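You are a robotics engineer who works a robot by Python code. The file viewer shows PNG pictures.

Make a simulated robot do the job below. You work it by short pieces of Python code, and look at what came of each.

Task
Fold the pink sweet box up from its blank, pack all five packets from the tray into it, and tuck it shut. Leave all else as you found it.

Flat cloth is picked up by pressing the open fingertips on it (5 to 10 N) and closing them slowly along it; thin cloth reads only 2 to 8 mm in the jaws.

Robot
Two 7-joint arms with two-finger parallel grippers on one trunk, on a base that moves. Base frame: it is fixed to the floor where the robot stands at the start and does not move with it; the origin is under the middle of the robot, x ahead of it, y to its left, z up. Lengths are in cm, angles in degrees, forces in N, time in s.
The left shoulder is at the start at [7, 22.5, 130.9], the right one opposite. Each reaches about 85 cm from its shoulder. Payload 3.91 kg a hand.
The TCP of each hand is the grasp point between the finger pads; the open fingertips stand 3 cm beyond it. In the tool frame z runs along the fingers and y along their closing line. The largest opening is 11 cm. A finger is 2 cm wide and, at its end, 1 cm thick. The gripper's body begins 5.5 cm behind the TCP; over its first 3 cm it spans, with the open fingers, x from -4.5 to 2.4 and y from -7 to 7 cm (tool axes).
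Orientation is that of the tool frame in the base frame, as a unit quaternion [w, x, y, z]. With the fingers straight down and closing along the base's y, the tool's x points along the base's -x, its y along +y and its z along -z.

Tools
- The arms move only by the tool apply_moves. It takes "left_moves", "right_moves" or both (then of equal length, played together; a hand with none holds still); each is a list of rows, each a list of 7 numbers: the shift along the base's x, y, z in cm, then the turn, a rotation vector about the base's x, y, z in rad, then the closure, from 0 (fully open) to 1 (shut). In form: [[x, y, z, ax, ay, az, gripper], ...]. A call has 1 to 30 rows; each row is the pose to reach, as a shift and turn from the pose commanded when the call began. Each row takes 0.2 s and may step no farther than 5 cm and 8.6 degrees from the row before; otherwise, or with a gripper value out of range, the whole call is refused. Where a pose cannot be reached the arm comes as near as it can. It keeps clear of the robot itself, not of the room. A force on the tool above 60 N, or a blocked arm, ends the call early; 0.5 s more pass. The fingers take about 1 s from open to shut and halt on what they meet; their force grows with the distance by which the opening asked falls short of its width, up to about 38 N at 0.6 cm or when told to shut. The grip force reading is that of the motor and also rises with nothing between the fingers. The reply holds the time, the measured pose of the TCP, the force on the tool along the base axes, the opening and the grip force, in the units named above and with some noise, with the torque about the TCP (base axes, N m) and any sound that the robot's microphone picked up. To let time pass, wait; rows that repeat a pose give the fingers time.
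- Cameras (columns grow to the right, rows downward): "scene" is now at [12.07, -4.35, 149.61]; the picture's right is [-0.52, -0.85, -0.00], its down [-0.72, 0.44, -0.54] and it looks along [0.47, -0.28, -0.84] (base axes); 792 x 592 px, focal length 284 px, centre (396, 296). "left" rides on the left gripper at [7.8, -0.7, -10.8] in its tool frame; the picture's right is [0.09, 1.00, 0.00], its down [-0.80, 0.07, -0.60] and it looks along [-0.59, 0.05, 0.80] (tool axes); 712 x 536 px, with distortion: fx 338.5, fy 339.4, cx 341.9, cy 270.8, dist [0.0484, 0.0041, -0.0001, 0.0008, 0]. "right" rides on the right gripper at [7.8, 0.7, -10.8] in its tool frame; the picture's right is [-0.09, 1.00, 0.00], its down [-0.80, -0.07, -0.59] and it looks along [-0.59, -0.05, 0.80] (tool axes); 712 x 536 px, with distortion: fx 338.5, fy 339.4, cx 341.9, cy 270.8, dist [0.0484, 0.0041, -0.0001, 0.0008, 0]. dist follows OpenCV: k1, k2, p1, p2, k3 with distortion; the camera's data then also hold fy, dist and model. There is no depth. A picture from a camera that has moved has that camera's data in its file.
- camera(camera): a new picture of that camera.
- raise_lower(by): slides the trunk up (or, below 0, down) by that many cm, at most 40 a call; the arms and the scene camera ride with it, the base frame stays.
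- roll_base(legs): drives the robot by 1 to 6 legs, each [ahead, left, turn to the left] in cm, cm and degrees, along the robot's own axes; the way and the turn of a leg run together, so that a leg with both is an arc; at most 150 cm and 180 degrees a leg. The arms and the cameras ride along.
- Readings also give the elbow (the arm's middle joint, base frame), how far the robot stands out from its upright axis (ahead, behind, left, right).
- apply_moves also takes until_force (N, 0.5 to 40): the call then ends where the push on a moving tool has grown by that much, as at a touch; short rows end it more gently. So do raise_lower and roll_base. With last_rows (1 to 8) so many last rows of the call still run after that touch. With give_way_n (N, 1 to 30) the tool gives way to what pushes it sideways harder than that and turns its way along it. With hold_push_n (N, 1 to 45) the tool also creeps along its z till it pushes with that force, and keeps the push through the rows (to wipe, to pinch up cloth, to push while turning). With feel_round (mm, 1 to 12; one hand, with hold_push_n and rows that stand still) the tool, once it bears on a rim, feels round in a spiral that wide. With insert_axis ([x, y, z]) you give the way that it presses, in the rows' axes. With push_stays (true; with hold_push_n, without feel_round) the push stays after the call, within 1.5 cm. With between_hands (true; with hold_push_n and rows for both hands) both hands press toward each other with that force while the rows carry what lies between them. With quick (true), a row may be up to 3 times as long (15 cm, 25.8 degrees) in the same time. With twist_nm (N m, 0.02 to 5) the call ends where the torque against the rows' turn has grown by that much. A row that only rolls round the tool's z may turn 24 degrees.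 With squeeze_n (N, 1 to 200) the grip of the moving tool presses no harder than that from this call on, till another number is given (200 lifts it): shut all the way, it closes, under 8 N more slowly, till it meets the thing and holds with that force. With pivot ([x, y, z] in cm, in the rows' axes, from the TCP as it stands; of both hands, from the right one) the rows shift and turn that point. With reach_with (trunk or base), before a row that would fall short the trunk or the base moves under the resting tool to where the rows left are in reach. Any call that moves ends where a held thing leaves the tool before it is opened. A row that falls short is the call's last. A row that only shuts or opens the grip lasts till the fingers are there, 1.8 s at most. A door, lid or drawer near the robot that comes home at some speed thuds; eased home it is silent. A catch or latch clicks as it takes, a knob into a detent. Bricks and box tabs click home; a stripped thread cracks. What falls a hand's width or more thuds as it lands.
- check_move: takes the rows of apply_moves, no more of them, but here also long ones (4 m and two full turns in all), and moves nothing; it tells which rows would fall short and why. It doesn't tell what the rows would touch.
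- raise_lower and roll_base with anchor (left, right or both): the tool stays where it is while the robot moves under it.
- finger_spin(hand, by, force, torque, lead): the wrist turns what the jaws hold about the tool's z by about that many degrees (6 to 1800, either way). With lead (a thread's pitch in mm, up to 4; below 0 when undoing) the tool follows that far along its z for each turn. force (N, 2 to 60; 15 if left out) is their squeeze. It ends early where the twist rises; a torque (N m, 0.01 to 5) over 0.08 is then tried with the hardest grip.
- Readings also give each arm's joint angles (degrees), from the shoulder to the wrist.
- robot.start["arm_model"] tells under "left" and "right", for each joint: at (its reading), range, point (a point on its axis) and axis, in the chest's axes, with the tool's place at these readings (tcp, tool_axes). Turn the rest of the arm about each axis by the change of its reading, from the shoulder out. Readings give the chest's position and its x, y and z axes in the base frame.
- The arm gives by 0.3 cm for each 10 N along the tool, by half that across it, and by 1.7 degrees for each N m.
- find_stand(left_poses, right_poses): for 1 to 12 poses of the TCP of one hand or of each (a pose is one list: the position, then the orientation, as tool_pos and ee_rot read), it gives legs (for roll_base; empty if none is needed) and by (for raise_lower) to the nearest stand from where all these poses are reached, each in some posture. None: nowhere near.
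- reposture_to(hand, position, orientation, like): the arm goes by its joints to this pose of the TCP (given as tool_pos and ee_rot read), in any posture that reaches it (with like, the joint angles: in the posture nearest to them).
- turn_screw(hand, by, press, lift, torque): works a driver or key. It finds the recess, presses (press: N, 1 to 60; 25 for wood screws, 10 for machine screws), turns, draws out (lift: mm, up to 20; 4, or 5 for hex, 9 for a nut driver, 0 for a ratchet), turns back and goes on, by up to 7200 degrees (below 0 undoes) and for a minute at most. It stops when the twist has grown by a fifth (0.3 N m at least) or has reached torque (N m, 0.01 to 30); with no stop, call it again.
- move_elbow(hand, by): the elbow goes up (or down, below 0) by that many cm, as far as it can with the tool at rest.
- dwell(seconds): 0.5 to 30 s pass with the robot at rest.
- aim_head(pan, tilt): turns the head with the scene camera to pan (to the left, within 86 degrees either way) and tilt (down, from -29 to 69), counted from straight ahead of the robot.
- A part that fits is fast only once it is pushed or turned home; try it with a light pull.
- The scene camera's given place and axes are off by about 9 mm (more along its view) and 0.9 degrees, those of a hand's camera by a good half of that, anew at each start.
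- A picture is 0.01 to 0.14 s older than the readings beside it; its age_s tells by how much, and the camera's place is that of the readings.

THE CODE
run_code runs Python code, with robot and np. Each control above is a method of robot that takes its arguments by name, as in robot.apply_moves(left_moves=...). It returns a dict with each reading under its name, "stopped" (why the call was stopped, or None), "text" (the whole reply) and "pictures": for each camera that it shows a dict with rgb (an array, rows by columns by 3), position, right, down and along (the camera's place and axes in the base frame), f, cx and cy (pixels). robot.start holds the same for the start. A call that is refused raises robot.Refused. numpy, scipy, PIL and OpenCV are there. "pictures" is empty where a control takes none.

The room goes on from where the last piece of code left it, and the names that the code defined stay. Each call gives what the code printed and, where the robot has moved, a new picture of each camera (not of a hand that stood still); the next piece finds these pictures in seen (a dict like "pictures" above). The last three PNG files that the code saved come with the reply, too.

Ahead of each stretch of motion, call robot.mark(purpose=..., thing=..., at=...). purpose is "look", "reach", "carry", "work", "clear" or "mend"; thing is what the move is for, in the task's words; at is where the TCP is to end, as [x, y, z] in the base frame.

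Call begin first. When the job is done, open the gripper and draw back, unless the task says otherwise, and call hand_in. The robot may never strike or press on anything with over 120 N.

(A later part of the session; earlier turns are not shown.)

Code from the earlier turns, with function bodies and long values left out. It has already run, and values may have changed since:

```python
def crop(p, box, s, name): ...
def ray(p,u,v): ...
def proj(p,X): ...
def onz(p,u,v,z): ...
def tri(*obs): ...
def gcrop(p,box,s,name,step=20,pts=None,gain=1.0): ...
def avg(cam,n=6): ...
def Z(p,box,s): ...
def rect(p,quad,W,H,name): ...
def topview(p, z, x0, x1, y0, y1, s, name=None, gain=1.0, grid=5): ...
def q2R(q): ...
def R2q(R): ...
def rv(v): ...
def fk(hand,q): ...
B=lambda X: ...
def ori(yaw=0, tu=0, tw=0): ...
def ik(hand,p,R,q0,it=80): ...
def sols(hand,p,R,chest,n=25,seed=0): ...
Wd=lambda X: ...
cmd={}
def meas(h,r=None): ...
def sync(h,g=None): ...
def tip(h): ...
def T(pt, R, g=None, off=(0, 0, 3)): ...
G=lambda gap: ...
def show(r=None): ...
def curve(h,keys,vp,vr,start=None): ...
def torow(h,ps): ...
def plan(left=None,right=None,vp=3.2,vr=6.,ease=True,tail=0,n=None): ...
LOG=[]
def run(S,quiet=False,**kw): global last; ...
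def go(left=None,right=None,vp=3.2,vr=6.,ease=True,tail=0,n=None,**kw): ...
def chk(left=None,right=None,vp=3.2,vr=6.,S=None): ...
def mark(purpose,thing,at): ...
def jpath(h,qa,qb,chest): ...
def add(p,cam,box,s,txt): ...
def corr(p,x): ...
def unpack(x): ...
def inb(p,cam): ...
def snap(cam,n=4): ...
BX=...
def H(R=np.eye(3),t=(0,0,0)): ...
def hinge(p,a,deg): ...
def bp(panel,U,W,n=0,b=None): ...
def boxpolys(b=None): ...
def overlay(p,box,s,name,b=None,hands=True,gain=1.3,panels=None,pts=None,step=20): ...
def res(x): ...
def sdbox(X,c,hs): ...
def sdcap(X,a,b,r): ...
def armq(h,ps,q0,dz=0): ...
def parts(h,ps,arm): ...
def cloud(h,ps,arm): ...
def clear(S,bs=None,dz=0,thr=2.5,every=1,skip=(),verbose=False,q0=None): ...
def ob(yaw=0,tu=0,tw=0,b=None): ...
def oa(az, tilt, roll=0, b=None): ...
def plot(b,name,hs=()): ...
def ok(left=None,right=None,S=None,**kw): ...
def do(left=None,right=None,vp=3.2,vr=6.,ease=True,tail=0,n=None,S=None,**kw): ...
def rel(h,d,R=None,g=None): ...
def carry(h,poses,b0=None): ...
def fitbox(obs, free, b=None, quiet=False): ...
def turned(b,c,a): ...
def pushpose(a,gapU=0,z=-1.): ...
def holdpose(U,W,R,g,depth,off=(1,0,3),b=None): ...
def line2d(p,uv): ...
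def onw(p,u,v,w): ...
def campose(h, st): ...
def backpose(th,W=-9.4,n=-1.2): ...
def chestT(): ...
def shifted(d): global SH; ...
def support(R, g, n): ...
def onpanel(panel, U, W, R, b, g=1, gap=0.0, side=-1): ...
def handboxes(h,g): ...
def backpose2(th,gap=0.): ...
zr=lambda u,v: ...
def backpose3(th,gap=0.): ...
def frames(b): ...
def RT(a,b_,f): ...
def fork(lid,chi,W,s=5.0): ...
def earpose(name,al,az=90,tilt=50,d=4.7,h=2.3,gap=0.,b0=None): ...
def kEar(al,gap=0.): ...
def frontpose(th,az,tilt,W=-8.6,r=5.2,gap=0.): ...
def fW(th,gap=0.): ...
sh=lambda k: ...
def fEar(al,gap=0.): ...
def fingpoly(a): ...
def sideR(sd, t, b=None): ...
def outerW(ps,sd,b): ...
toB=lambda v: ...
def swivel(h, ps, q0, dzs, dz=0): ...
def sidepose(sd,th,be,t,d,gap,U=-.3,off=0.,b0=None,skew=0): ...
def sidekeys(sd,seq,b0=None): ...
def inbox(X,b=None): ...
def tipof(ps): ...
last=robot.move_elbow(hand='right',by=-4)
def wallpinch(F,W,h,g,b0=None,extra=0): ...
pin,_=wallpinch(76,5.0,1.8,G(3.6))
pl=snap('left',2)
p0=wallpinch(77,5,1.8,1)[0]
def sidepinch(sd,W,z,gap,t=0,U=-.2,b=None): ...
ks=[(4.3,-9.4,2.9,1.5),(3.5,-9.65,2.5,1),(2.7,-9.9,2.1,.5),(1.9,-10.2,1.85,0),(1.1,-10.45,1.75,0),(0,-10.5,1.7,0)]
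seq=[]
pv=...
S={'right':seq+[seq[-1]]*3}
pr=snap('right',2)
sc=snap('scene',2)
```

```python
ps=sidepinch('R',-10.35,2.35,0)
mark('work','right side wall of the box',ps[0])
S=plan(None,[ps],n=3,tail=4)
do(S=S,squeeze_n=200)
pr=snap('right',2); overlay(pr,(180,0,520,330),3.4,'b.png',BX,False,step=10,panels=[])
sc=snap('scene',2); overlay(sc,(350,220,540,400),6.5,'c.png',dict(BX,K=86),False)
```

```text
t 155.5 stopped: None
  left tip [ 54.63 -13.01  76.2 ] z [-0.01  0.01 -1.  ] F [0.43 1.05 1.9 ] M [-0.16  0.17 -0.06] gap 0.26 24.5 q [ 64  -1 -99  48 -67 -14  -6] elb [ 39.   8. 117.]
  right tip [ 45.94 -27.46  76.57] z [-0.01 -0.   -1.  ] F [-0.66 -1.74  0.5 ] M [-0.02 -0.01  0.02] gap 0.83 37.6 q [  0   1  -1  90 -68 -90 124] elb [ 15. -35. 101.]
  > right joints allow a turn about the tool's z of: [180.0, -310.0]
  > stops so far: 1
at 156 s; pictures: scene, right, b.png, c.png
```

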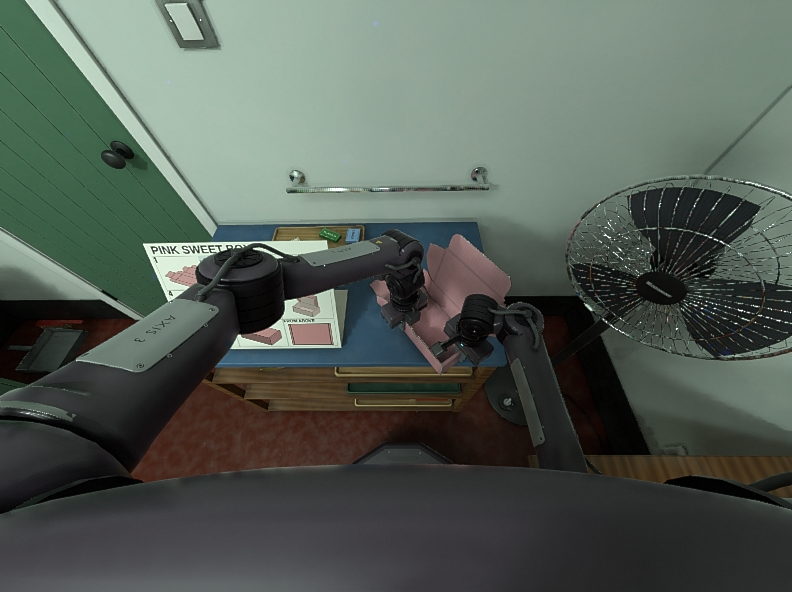

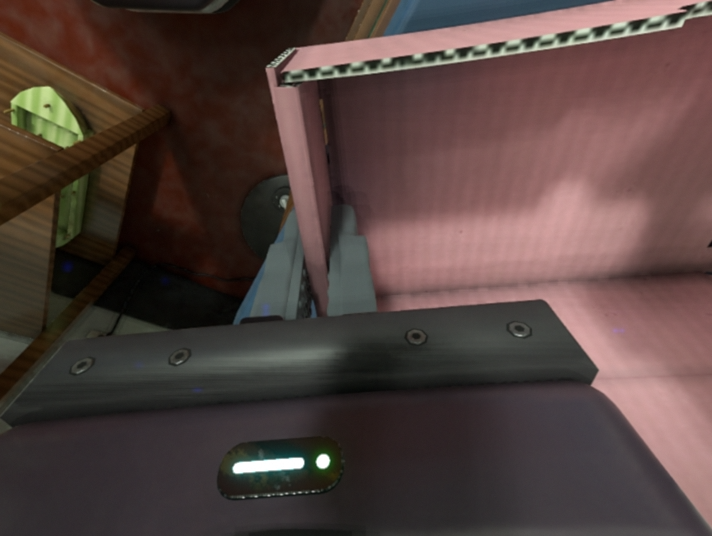

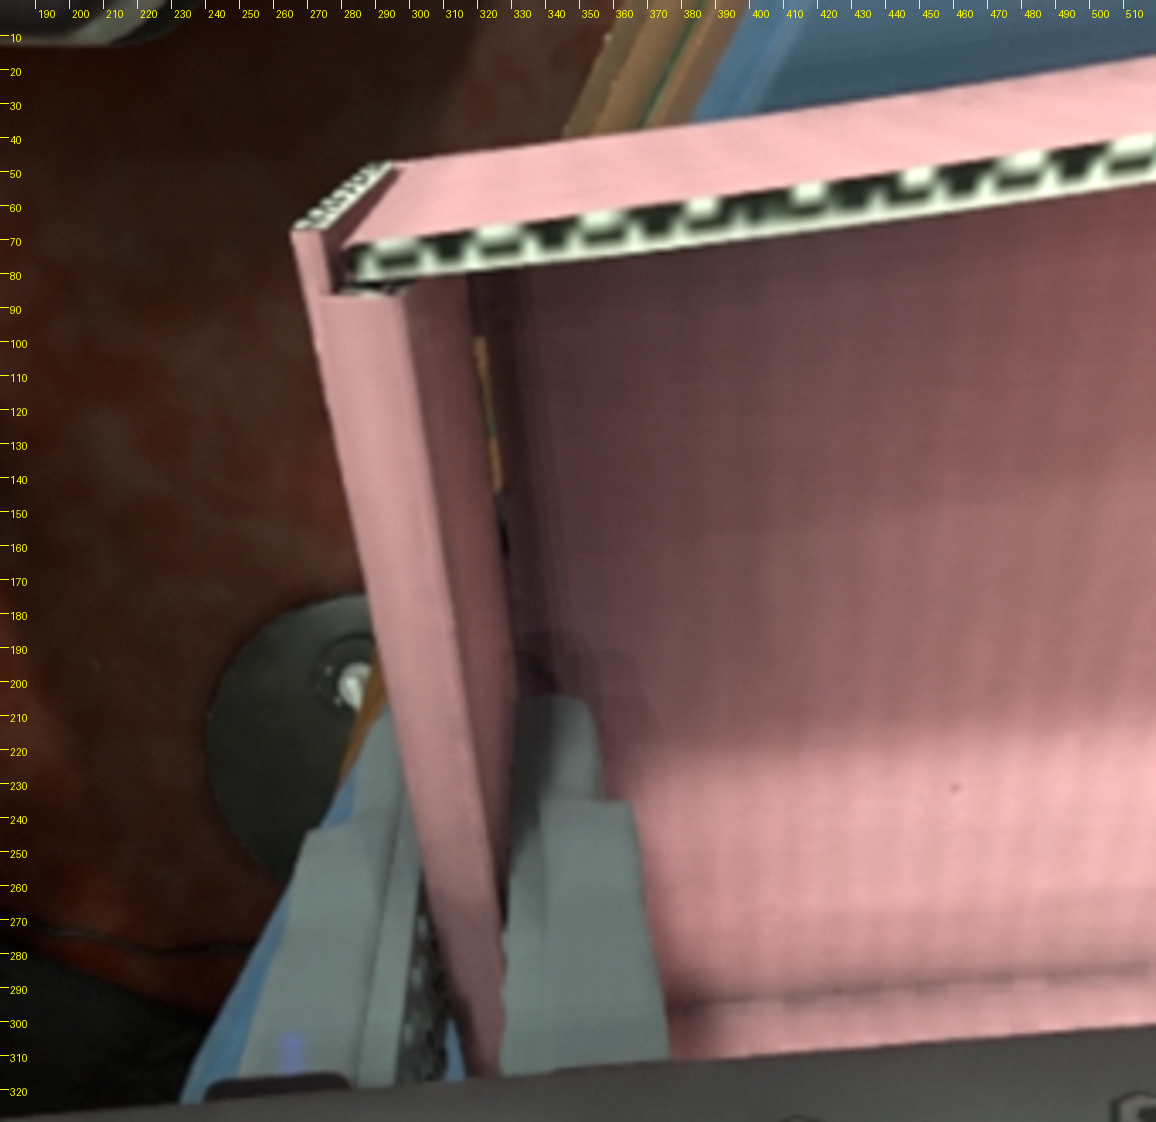

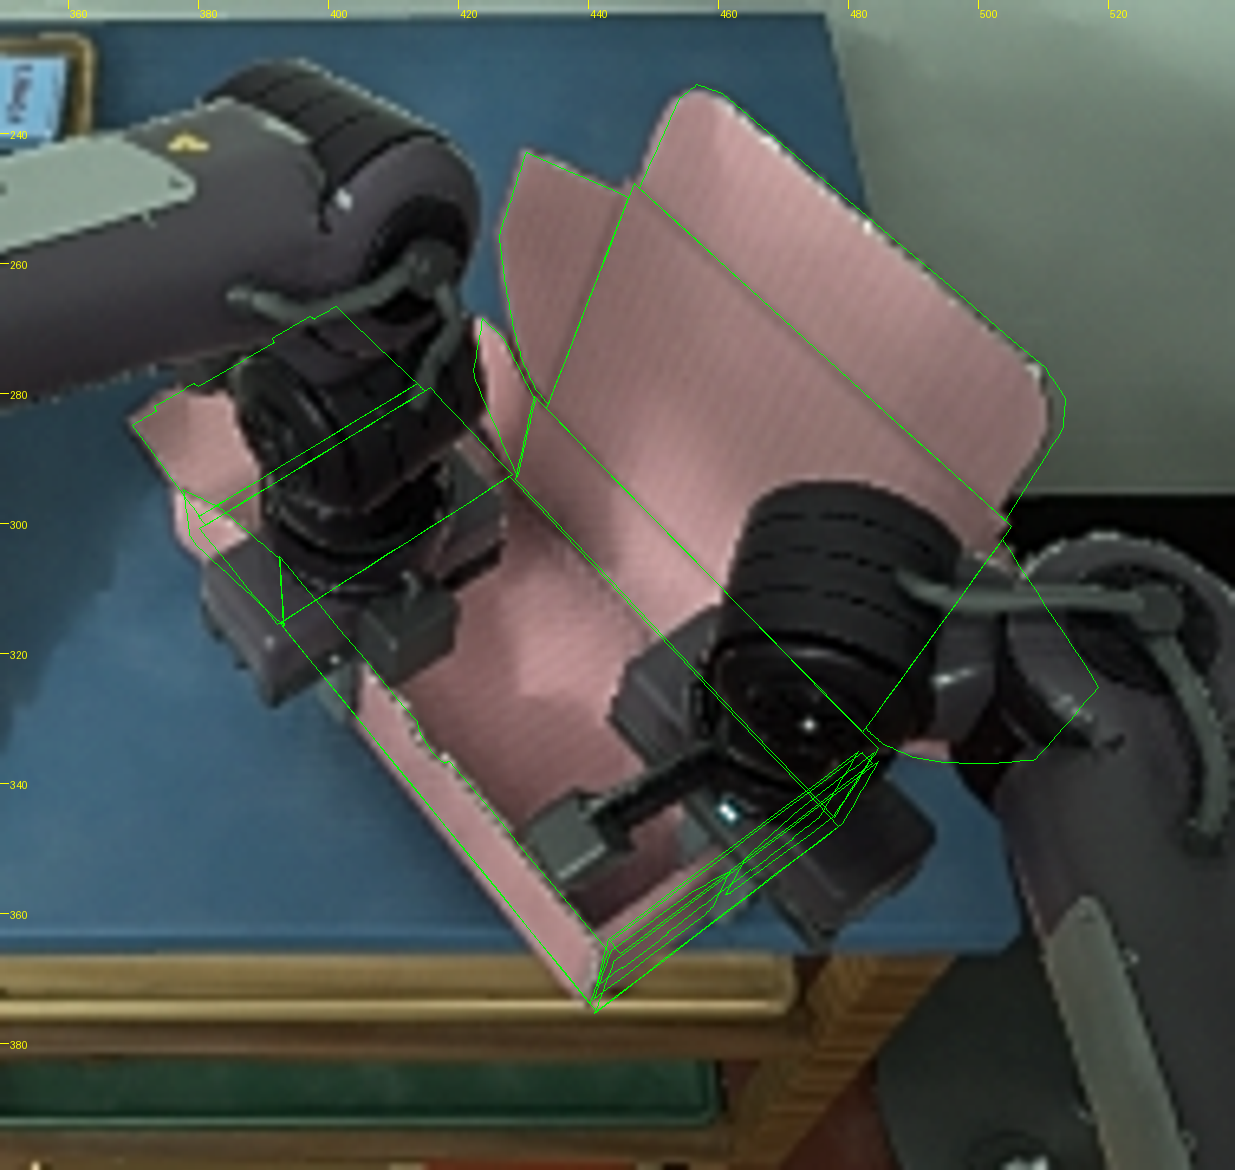

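```python
print(last['text']); print([k for k in last.keys()]); print([ (i,[l for l in r['text'].split('\n') if 'lick' in l or 'sound' in l or 'micro' in l]) for i,r in enumerate(LOG[-6:])])
gcrop(pr,(255,40,375,200),7,'a.png',step=10,gain=2.0)
```

```text
clock: 155.5
left_tool_pos: [49.2, -27.19, 79.2]
left_ee_rot: [-0.009, 0.985, 0.174, -0.004]
left_contact_force: [0.7, 0.9, 1.9]
left_mean force: [0.45, 1.32, 1.21]
left_wrist_torque: [-0.11, 0.21, -0.06]
left_finger_gap: 0.26
left_grasp_force: 24.5
left_joint angles: [64.0, -0.9, -99.1, 48.5, -66.9, -13.8, -5.8]
left_elbow: [40.08, -2.55, 117.45]
right_tool_pos: [36.95, -38.73, 79.57]
right_ee_rot: [-0.002, 0.575, 0.818, -0.003]
right_contact_force: [-1.1, -1.5, 0.5]
right_mean force: [-0.89, -1.18, 0.32]
right_wrist_torque: [-0.02, 0.0, 0.02]
right_finger_gap: 0.83
right_grasp_force: 37.6
right_joint angles: [0.0, 0.6, -1.2, 89.8, -68.1, -89.7, 124.0]
right_elbow: [4.89, -37.66, 100.94]
right joints allow a turn about the tool's z of: [180.0, -310.0]
trunk travel left (down, up): [-80.3, 13.7]
robot x, y, heading: [2.44, -13.45, -15.6]
stands out: [57.8, 26.5, 28.0, 28.2]
chest position: [2.61, -13.25, 130.83]
chest axes: [[0.9636, -0.2672, -0.0039], [0.2672, 0.9636, 0.0006], [0.0036, -0.0016, 1.0]]
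head pan, tilt: [-0.1, 57.1]
stops so far: 1
['stopped', 'text', 'clock', 'left_tool_pos', 'left_ee_rot', 'left_contact_force', 'left_mean force', 'left_wrist_torque', 'left_finger_gap', 'left_grasp_force', 'left_joint angles', 'left_elbow', 'right_tool_pos', 'right_ee_rot', 'right_contact_force', 'right_mean force', 'right_wrist_torque', 'right_finger_gap', 'right_grasp_force', 'right_joint angles', 'right_elbow', "right joints allow a turn about the tool's z of", 'trunk travel left (down, up)', 'robot x, y, heading', 'stands out', 'chest position', 'chest axes', 'head pan, tilt', 'stops so far', 'pictures']
[(0, []), (1, []), (2, []), (3, []), (4, []), (5, [])]
at 156 s; pictures: a.png
```

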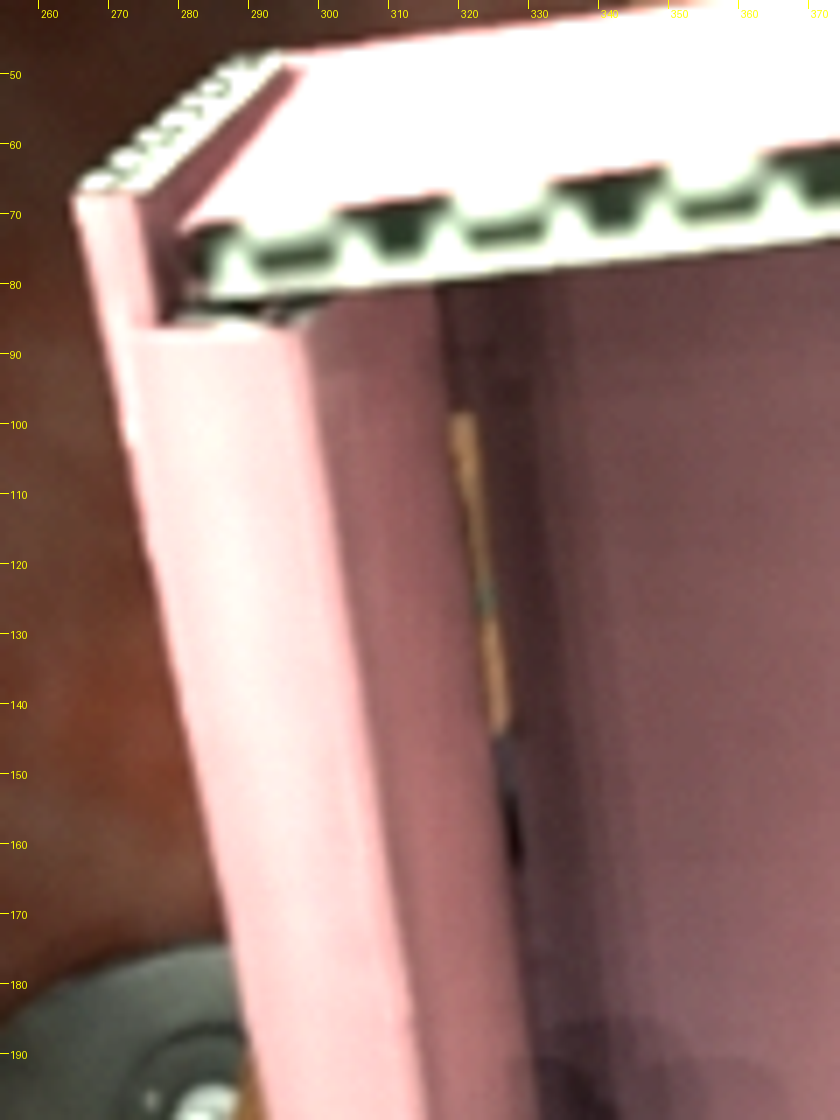

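```python
ps=sidepinch('R',-10.4,0.85,0)
mark('work','right side wall tabs',ps[0])
S=plan(None,[ps],n=7,tail=3)
do(S=S,squeeze_n=20)
pr=snap('right',2); gcrop(pr,(255,40,375,200),7,'a.png',step=10,gain=2.0)
sc=snap('scene',2); overlay(sc,(350,220,540,400),6.5,'c.png',dict(BX,K=86),False)
```

```text
t 157.6 stopped: None
  left tip [ 54.59 -12.89  76.08] z [-0.01  0.02 -1.  ] F [ 1.91  1.36 -0.5 ] M [-0.05 -0.01  0.  ] gap 0.26 24.9 q [ 64  -1 -99  48 -67 -14  -6] elb [ 39.   8. 117.]
  right tip [ 46.13 -27.45  75.84] z [ 0. -0. -1.] F [-5.44 -2.44 23.2 ] M [-0.03  0.01  0.09] gap 0.83 20.3 q [  0   3  -3  89 -66 -87 124] elb [ 15. -36. 101.]
  > right joints allow a turn about the tool's z of: [170.0, -360.0]
  > stops so far: 1
at 158 s; pictures: scene, right, a.png, c.png
```

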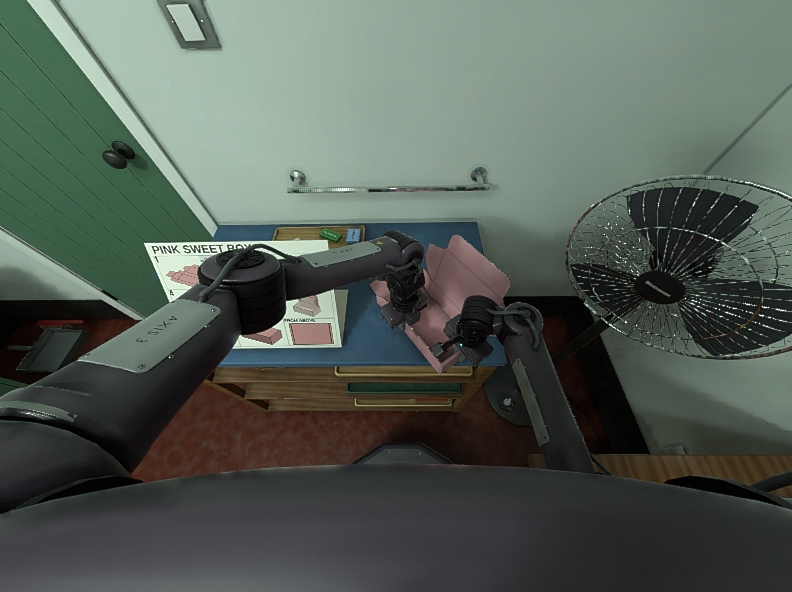

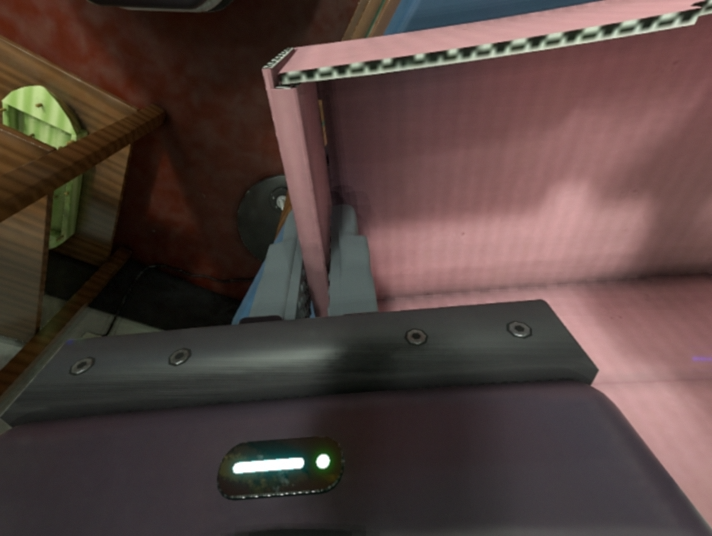

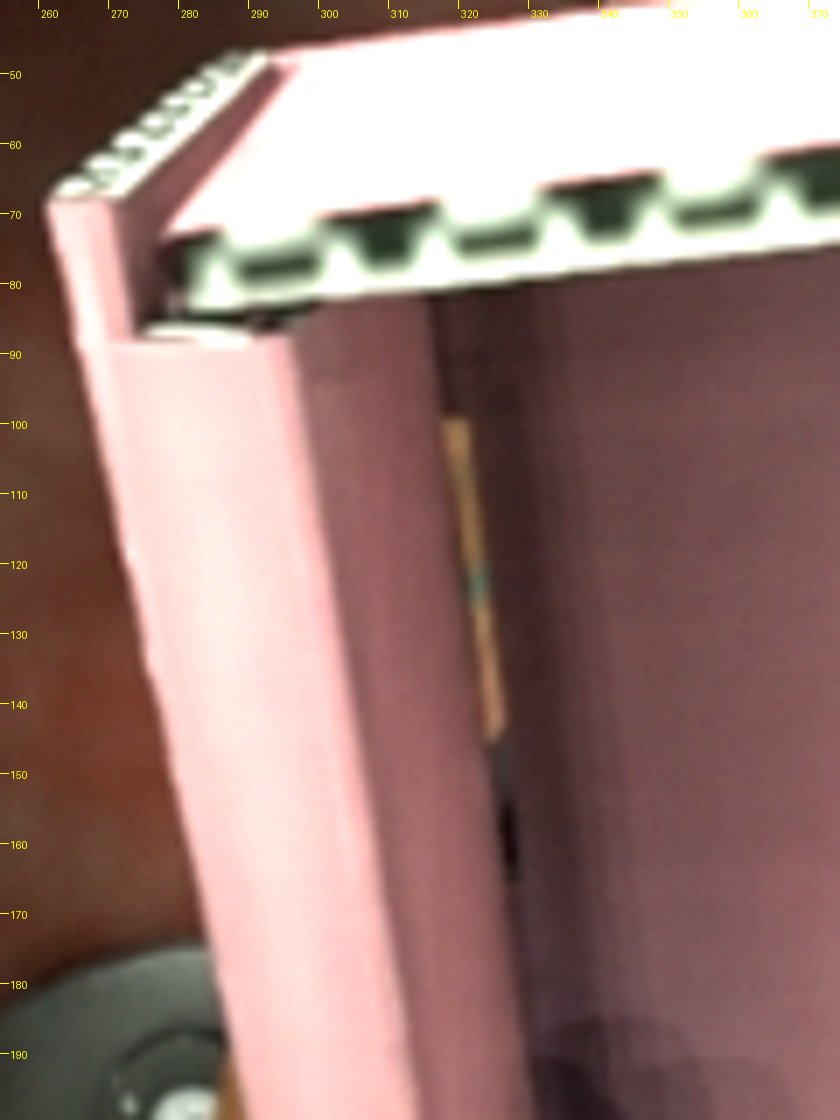

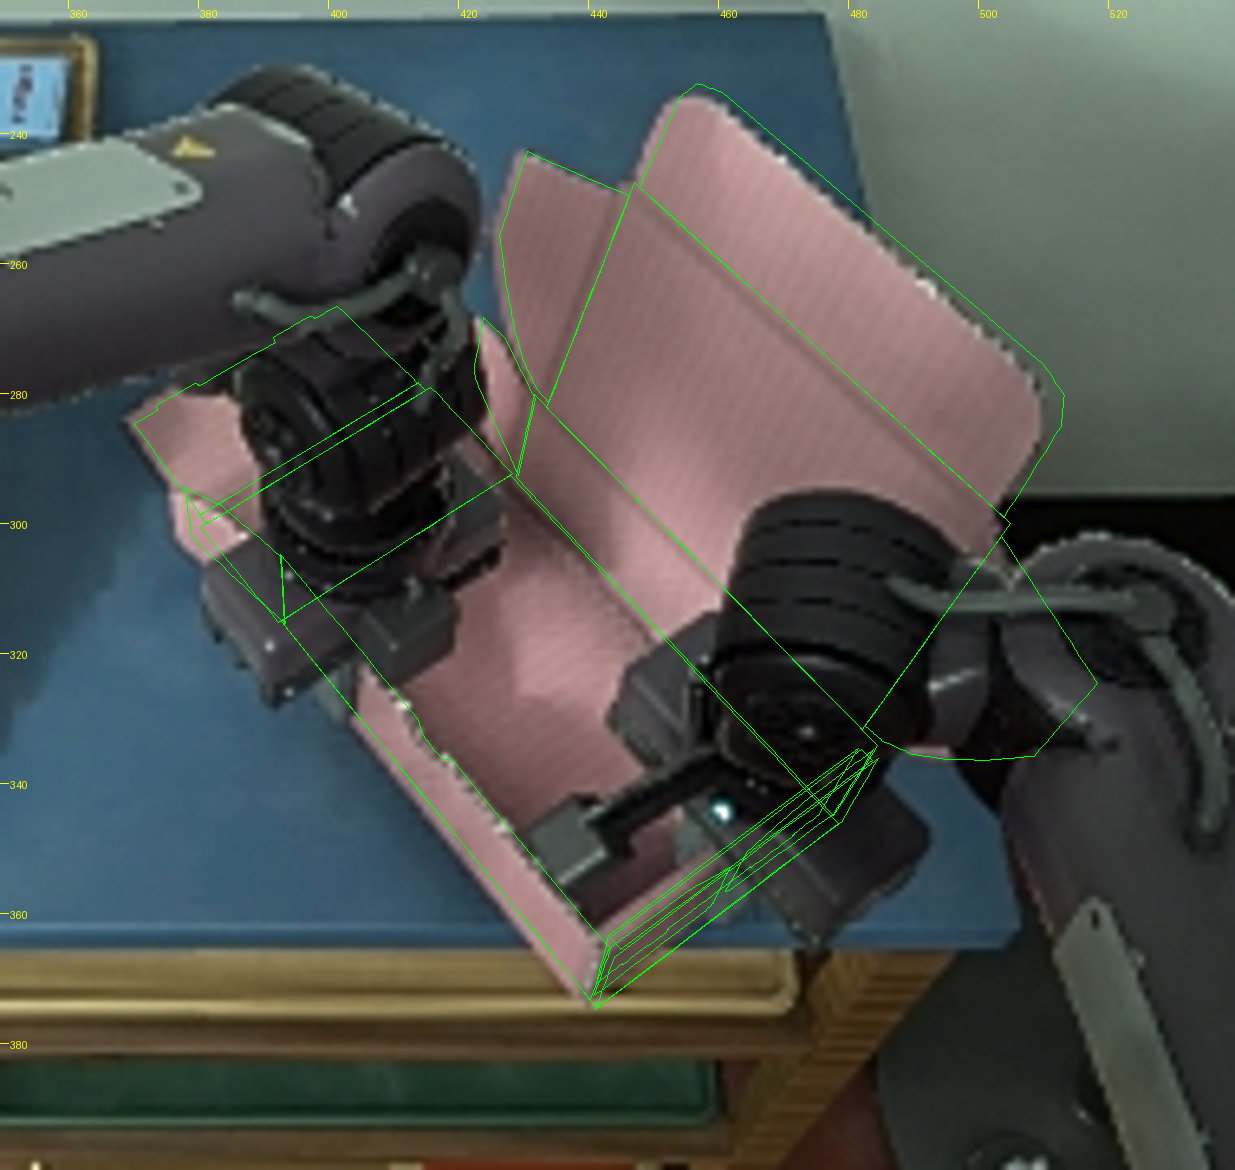

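```python
BX.update(K=86,F=91)
def leanpinch(W,U,z,t,gap,b=None):
    return T(bp('base',U,W,z,b),oa(0,t,0,b),G(gap))
print(np.round(sideR('R',0)[0]-oa(0,0),3).any())
ks=[leanpinch(-10.4,-.2,1.7,0,1.25),leanpinch(-10.4,1.6,2.0,16,1.25),leanpinch(-10.4,3.3,2.2,30,1.25),leanpinch(-10.4,4.0,2.1,38,1.25)]
for k in ks: print(inbox(k[0]+k[1]@[2.4,0,-5.5]).round(2), inbox(k[0]+k[1]@[1.2,0,-4.5]).round(2))
S=plan(None,ks,vp=1.5,vr=5); q=clear(S,thr=3,skip=('iR','oR','sR','eFR','eKR')); print(ok(S=S))
```

```text
False
[ -2.6 -10.4  10.2] [ -1.4 -10.4   9.2]
[ -3.05 -10.4    9.51] [ -1.62 -10.4    8.88]
[ -3.03 -10.4    8.36] [ -1.49 -10.4    8.1 ]
[ -3.12 -10.4    7.32] [ -1.56 -10.4    7.27]
right margin (17, 'j5', 0) q end [ 24.  30. -67.  90. -34. -90. 149.]
     F {'cam': (3.0, 9)}
     other {'body': (4.5, 6), 'j6': (4.5, 5)}
True
at 158 s; pictures: scene
```

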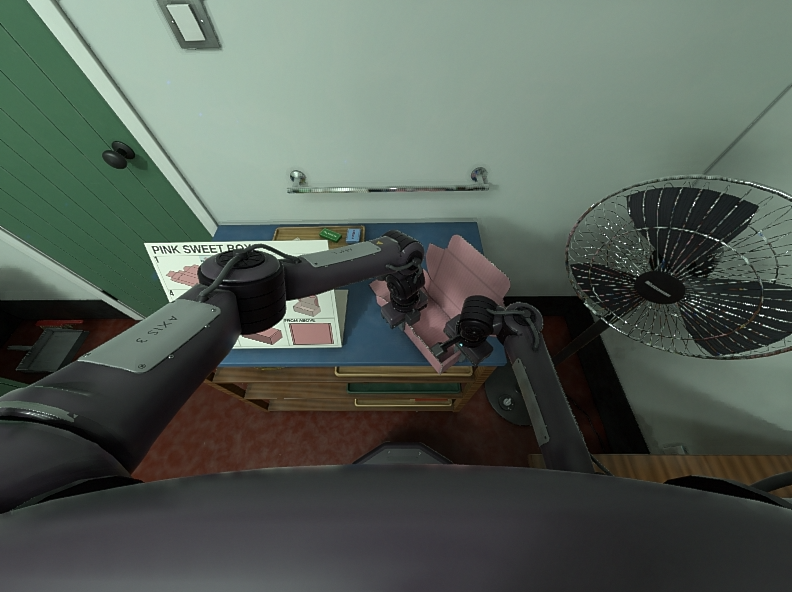

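```python
ks[-1]=leanpinch(-10.4,4.0,2.2,38,1.25)
k0=leanpinch(-10.4,-.2,1.5,0,1.25)
sav=list(cmd['right']); cmd['right']=list(k0); S=plan(None,ks[1:],vp=1.5,vr=5); cmd['right']=sav
S['right']=[k0]*3+S['right']
mark('work','top of the right side wall',ks[-1][0])
do(S=S)
pr=snap('right',2); overlay(pr,(150,0,500,360),3,'a.png',BX,False,gain=1.6)
sc=snap('scene',2); overlay(sc,(350,220,540,420),5.5,'c.png',BX,False)
```

```text
t 160.6 stopped: None
  left tip [ 54.65 -13.19  76.12] z [-0.01  0.01 -1.  ] F [-1.13 -2.29 -0.1 ] M [-0.15 -0.04 -0.01] gap 0.26 24.8 q [ 64  -1 -99  49 -67 -14  -5] elb [ 39.   8. 117.]
  right tip [ 48.55 -30.83  76.41] z [ 0.36 -0.5  -0.79] F [1.98 1.48 0.4 ] M [ 0.03 -0.06  0.03] gap 1.3 1.3 q [ 24  30 -67  92 -33 -91 149] elb [ 24. -48. 107.]
  > right joints allow a turn about the tool's z of: [120.0, -360.0]
  > stops so far: 1
at 161 s; pictures: scene, right, a.png, c.png
```

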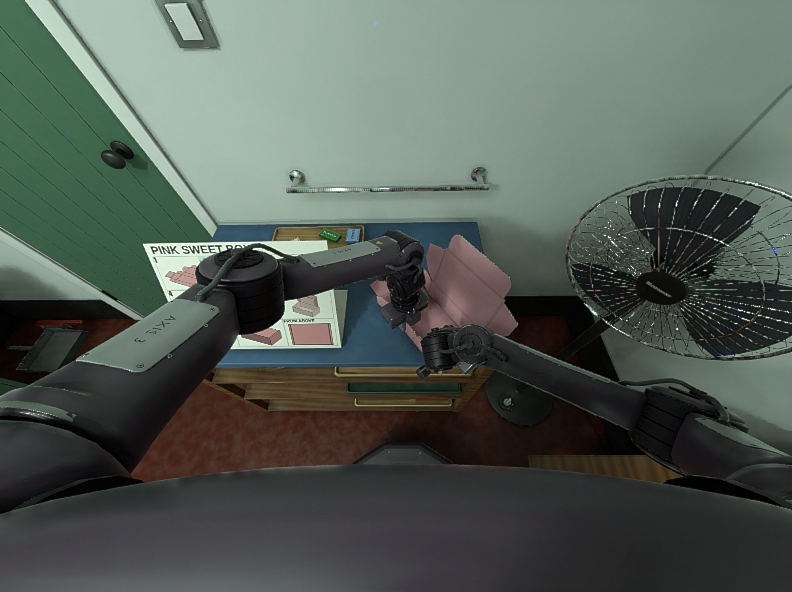

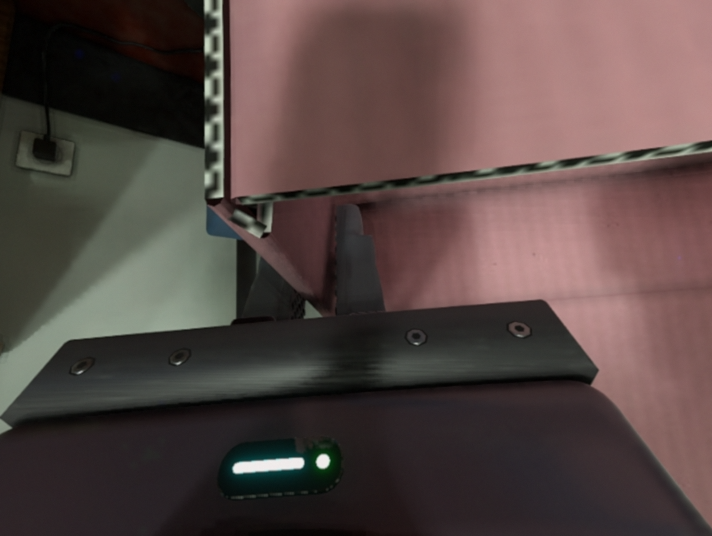

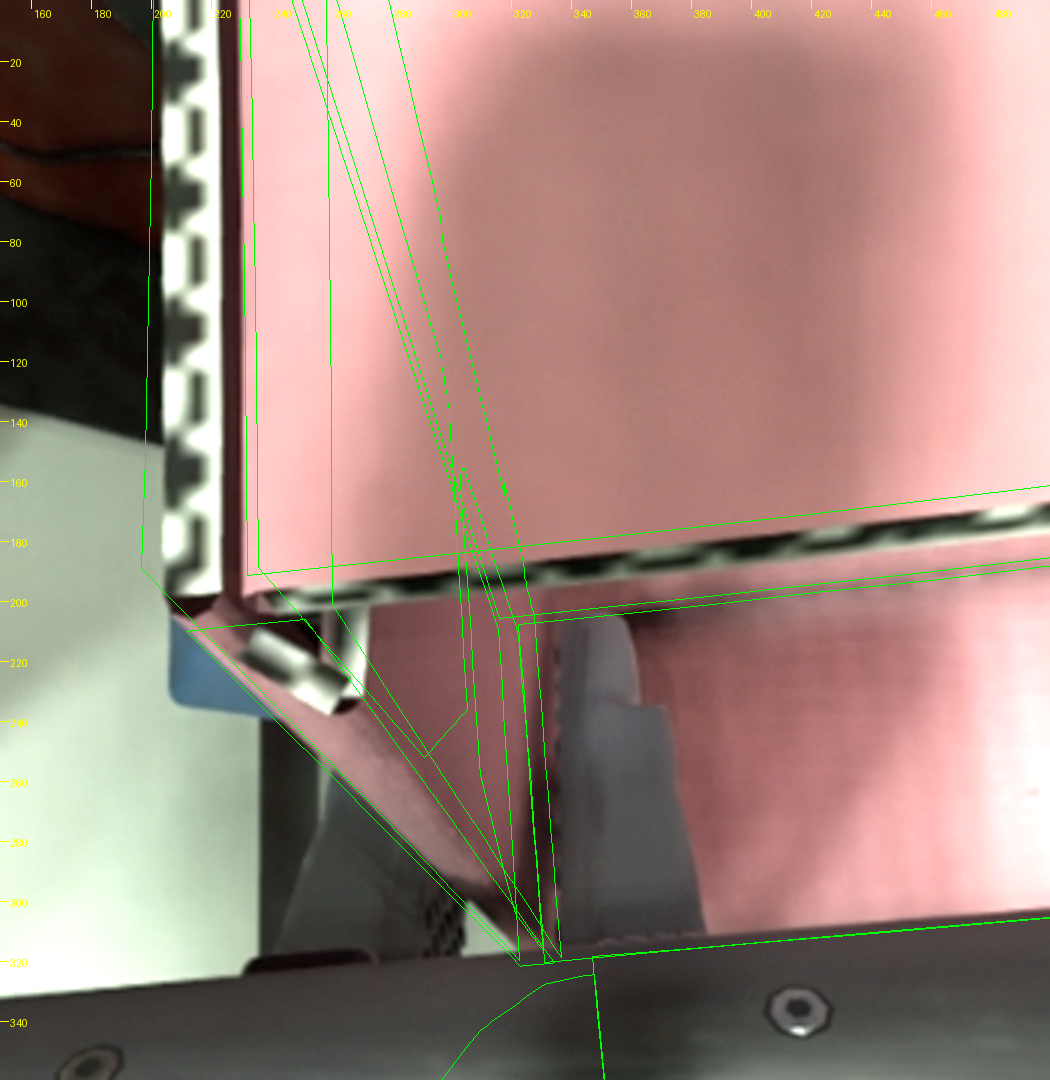

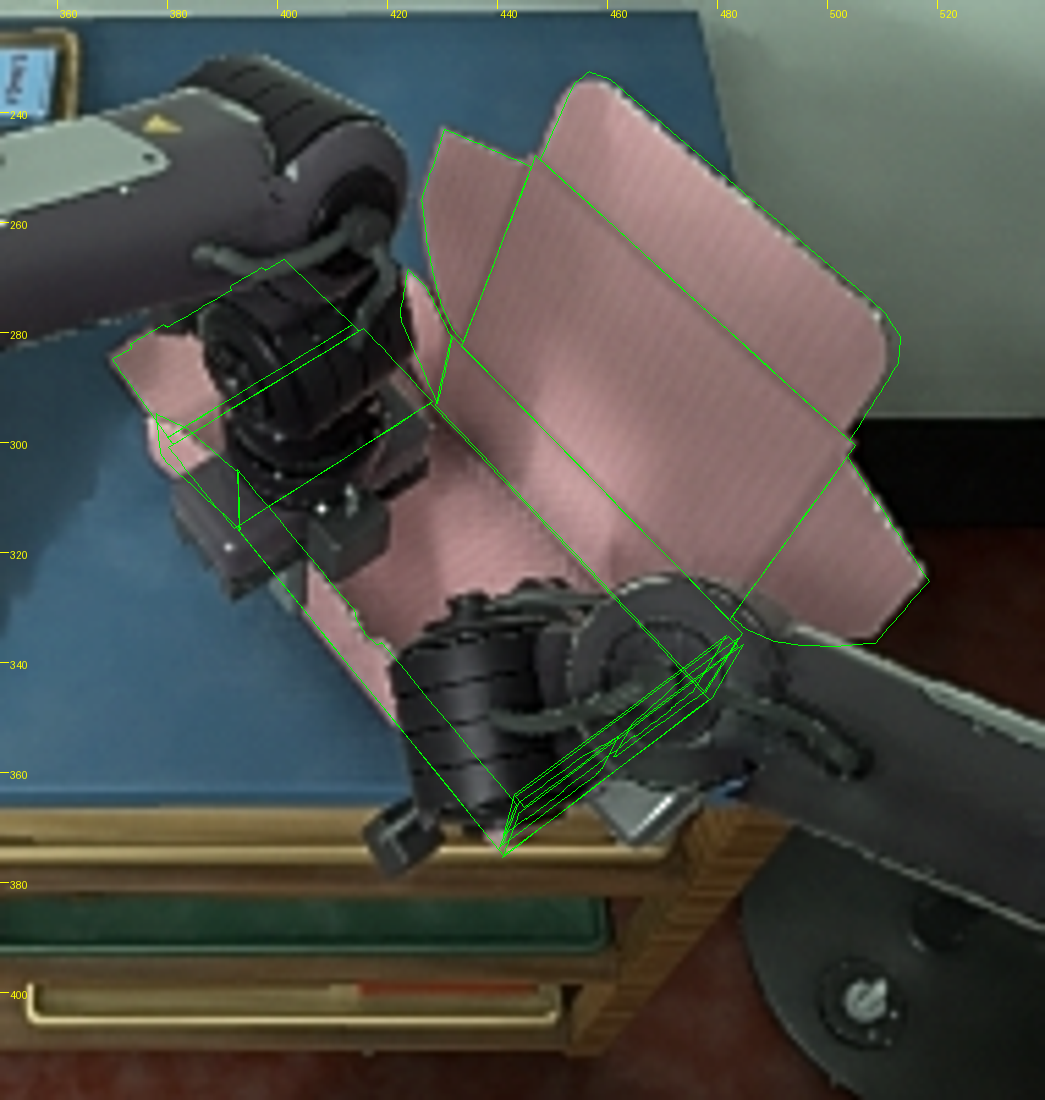

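```python
rows=[leanpinch(-10.4,4.0,1.95,38,1.25),leanpinch(-10.4,4.0,1.8,38,0)]+[leanpinch(-10.4,4.0,1.8,38,0)]*2+[leanpinch(-10.4,4.0,z,38,0) for z in(1.55,1.3,1.05,.8,.6,.45,.45,.45,.45)]
mark('work','top of the right side wall',rows[-1][0])
do(S={'right':rows},squeeze_n=12)
pr=snap('right',2); overlay(pr,(150,0,500,360),3,'a.png',BX,False,gain=1.6,panels=[])
```

```text
t 163.2 stopped: None
  left tip [ 54.58 -13.06  76.07] z [-0.01  0.01 -1.  ] F [ 1.46 -1.15 -1.5 ] M [-0.1  -0.07  0.04] gap 0.26 25.0 q [ 64  -1 -99  48 -67 -14  -6] elb [ 39.   8. 117.]
  right tip [ 48.38 -30.82  75.36] z [ 0.36 -0.49 -0.79] F [-3.97 -3.28 24.4 ] M [0.29 0.26 0.09] gap 0.89 12.5 q [ 25  30 -69  89 -32 -89 150] elb [ 24. -48. 107.]
  > right joints allow a turn about the tool's z of: [150.0, -360.0]
  > stops so far: 1
at 163 s; pictures: scene, right, a.png
```

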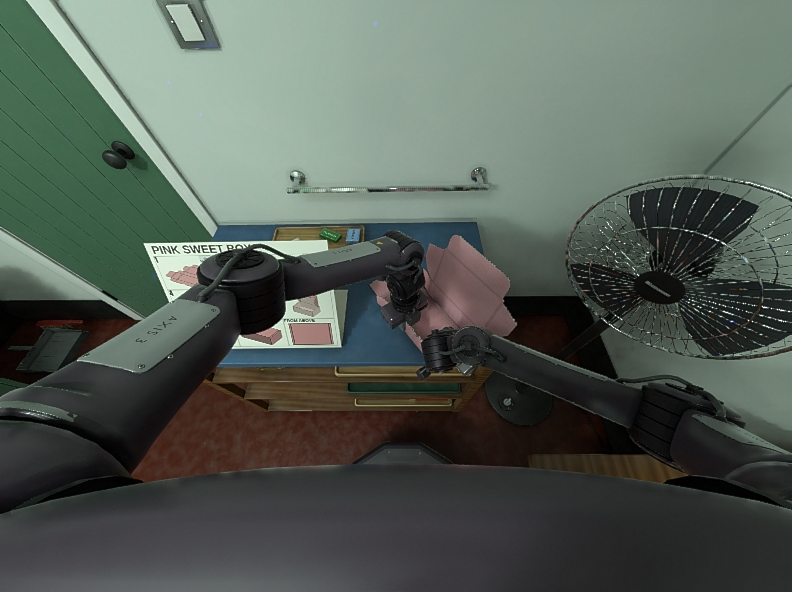

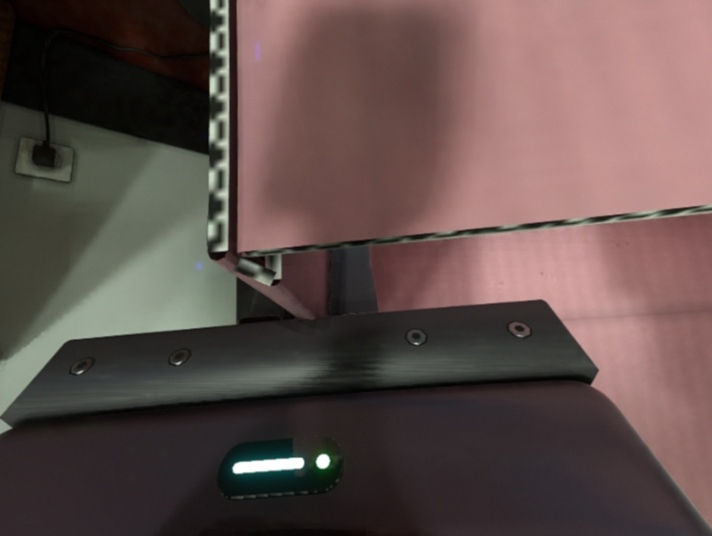

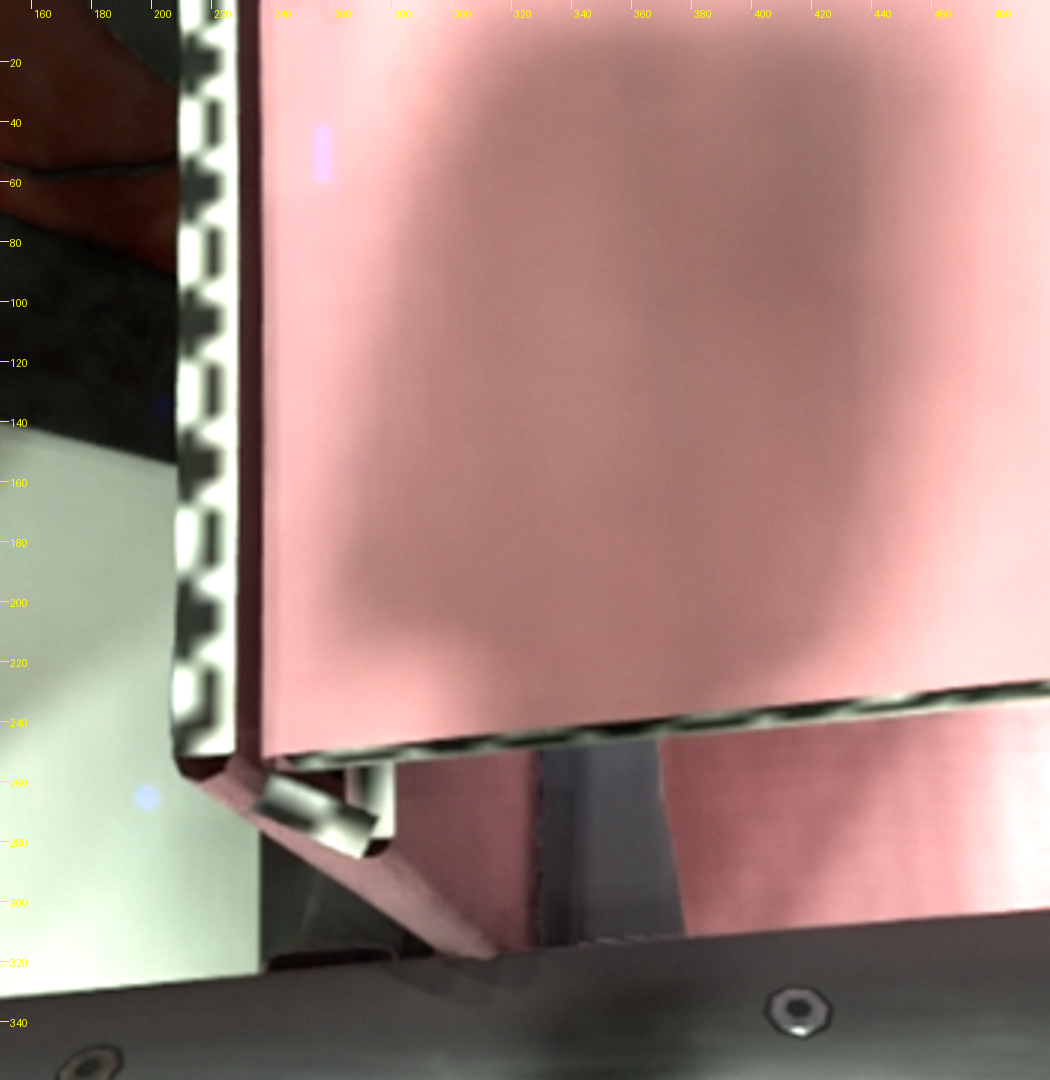

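```python
rows=[leanpinch(-10.4,4.0,z,38,0) for z in(.25,.05,-.15,-.35,-.35,-.35,-.35,-.35)]
mark('work','top of the right side wall',rows[-1][0])
do(S={'right':rows})
pr=snap('right',2); overlay(pr,(150,130,400,360),4.5,'a.png',BX,False,gain=1.6,panels=[])
```

```text
t 164.9 stopped: None
  left tip [ 54.47 -12.9   76.09] z [-0.    0.01 -1.  ] F [ 0.67 -0.54 -1.7 ] M [-0.04 -0.13  0.16] gap 0.26 24.8 q [ 64  -1 -99  48 -67 -14  -6] elb [ 39.   8. 117.]
  right tip [ 48.38 -30.66  74.96] z [ 0.35 -0.48 -0.81] F [-5.7 -4.9 36.4] M [1.01 0.82 0.07] gap 0.93 13.8 q [ 24  30 -68  89 -32 -87 149] elb [ 25. -48. 107.]
  > right joints allow a turn about the tool's z of: [150.0, -360.0]
  > stops so far: 1
at 165 s; pictures: scene, right, a.png
```

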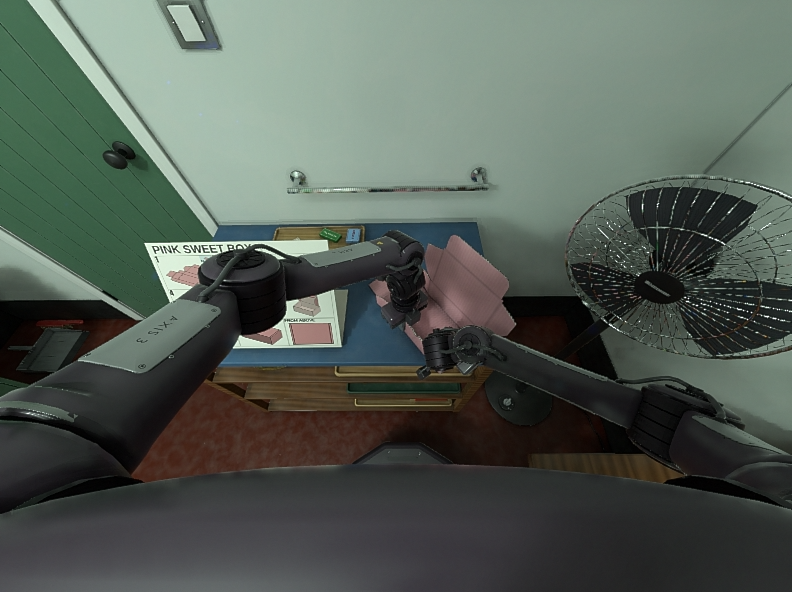

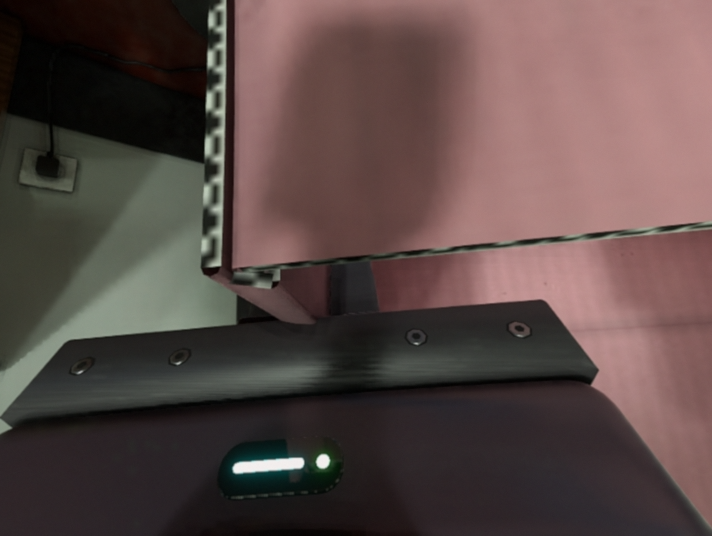

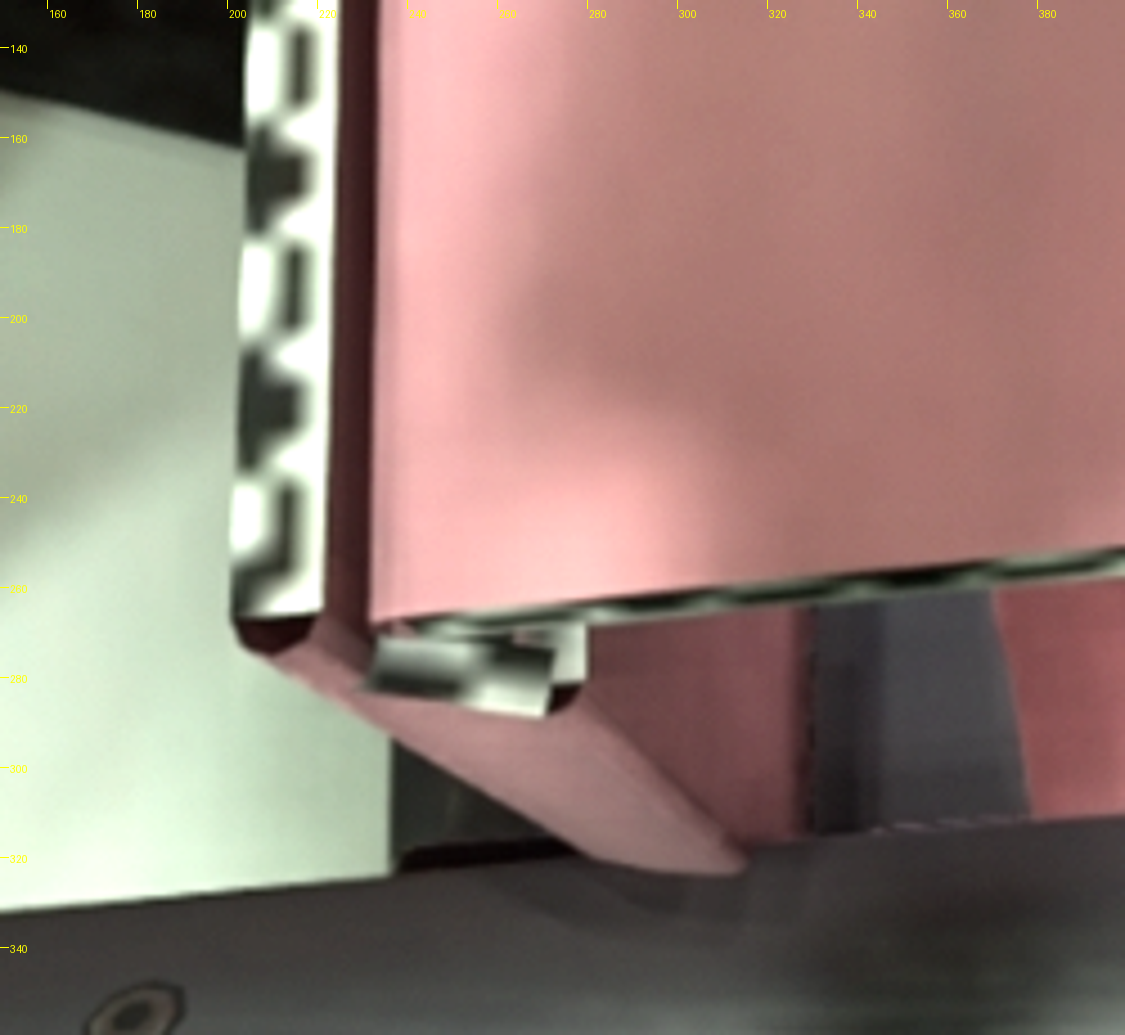

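```python
p0=cmd['right']; E=p0[0]+p0[1]@[2.4,0,-5.5]
rows=[T(E+[0,0,-d],oa(0,t),1,off=(2.4,0,-5.5)) for d,t in((.05,39.5),(.15,41),(.28,42.5),(.4,43),(.5,43),(.5,43),(.5,43),(.5,43),(.5,43))]
mark('work','top of the right side wall',rows[-1][0])
do(S={'right':rows},squeeze_n=9)
pr=snap('right',2); overlay(pr,(150,130,400,360),4.5,'a.png',BX,False,gain=1.6,panels=[])
```

```text
t 167.3 stopped: None
  left tip [ 54.49 -12.87  76.14] z [ 0.    0.02 -1.  ] F [-0.01  2.28 -1.7 ] M [ 0.08 -0.3   0.19] gap 0.26 24.8 q [ 64  -1 -99  48 -66 -14  -5] elb [ 40.   8. 117.]
  right tip [ 48.49 -30.74  75.22] z [ 0.38 -0.51 -0.77] F [-9.84 -4.18 38.9 ] M [2.14 1.56 0.19] gap 0.93 13.7 q [ 27  30 -73  88 -30 -89 150] elb [ 25. -48. 107.]
  > right joints allow a turn about the tool's z of: [150.0, -360.0]
  > heard: click, click
  > stops so far: 1
at 167 s; pictures: scene, right, a.png
```

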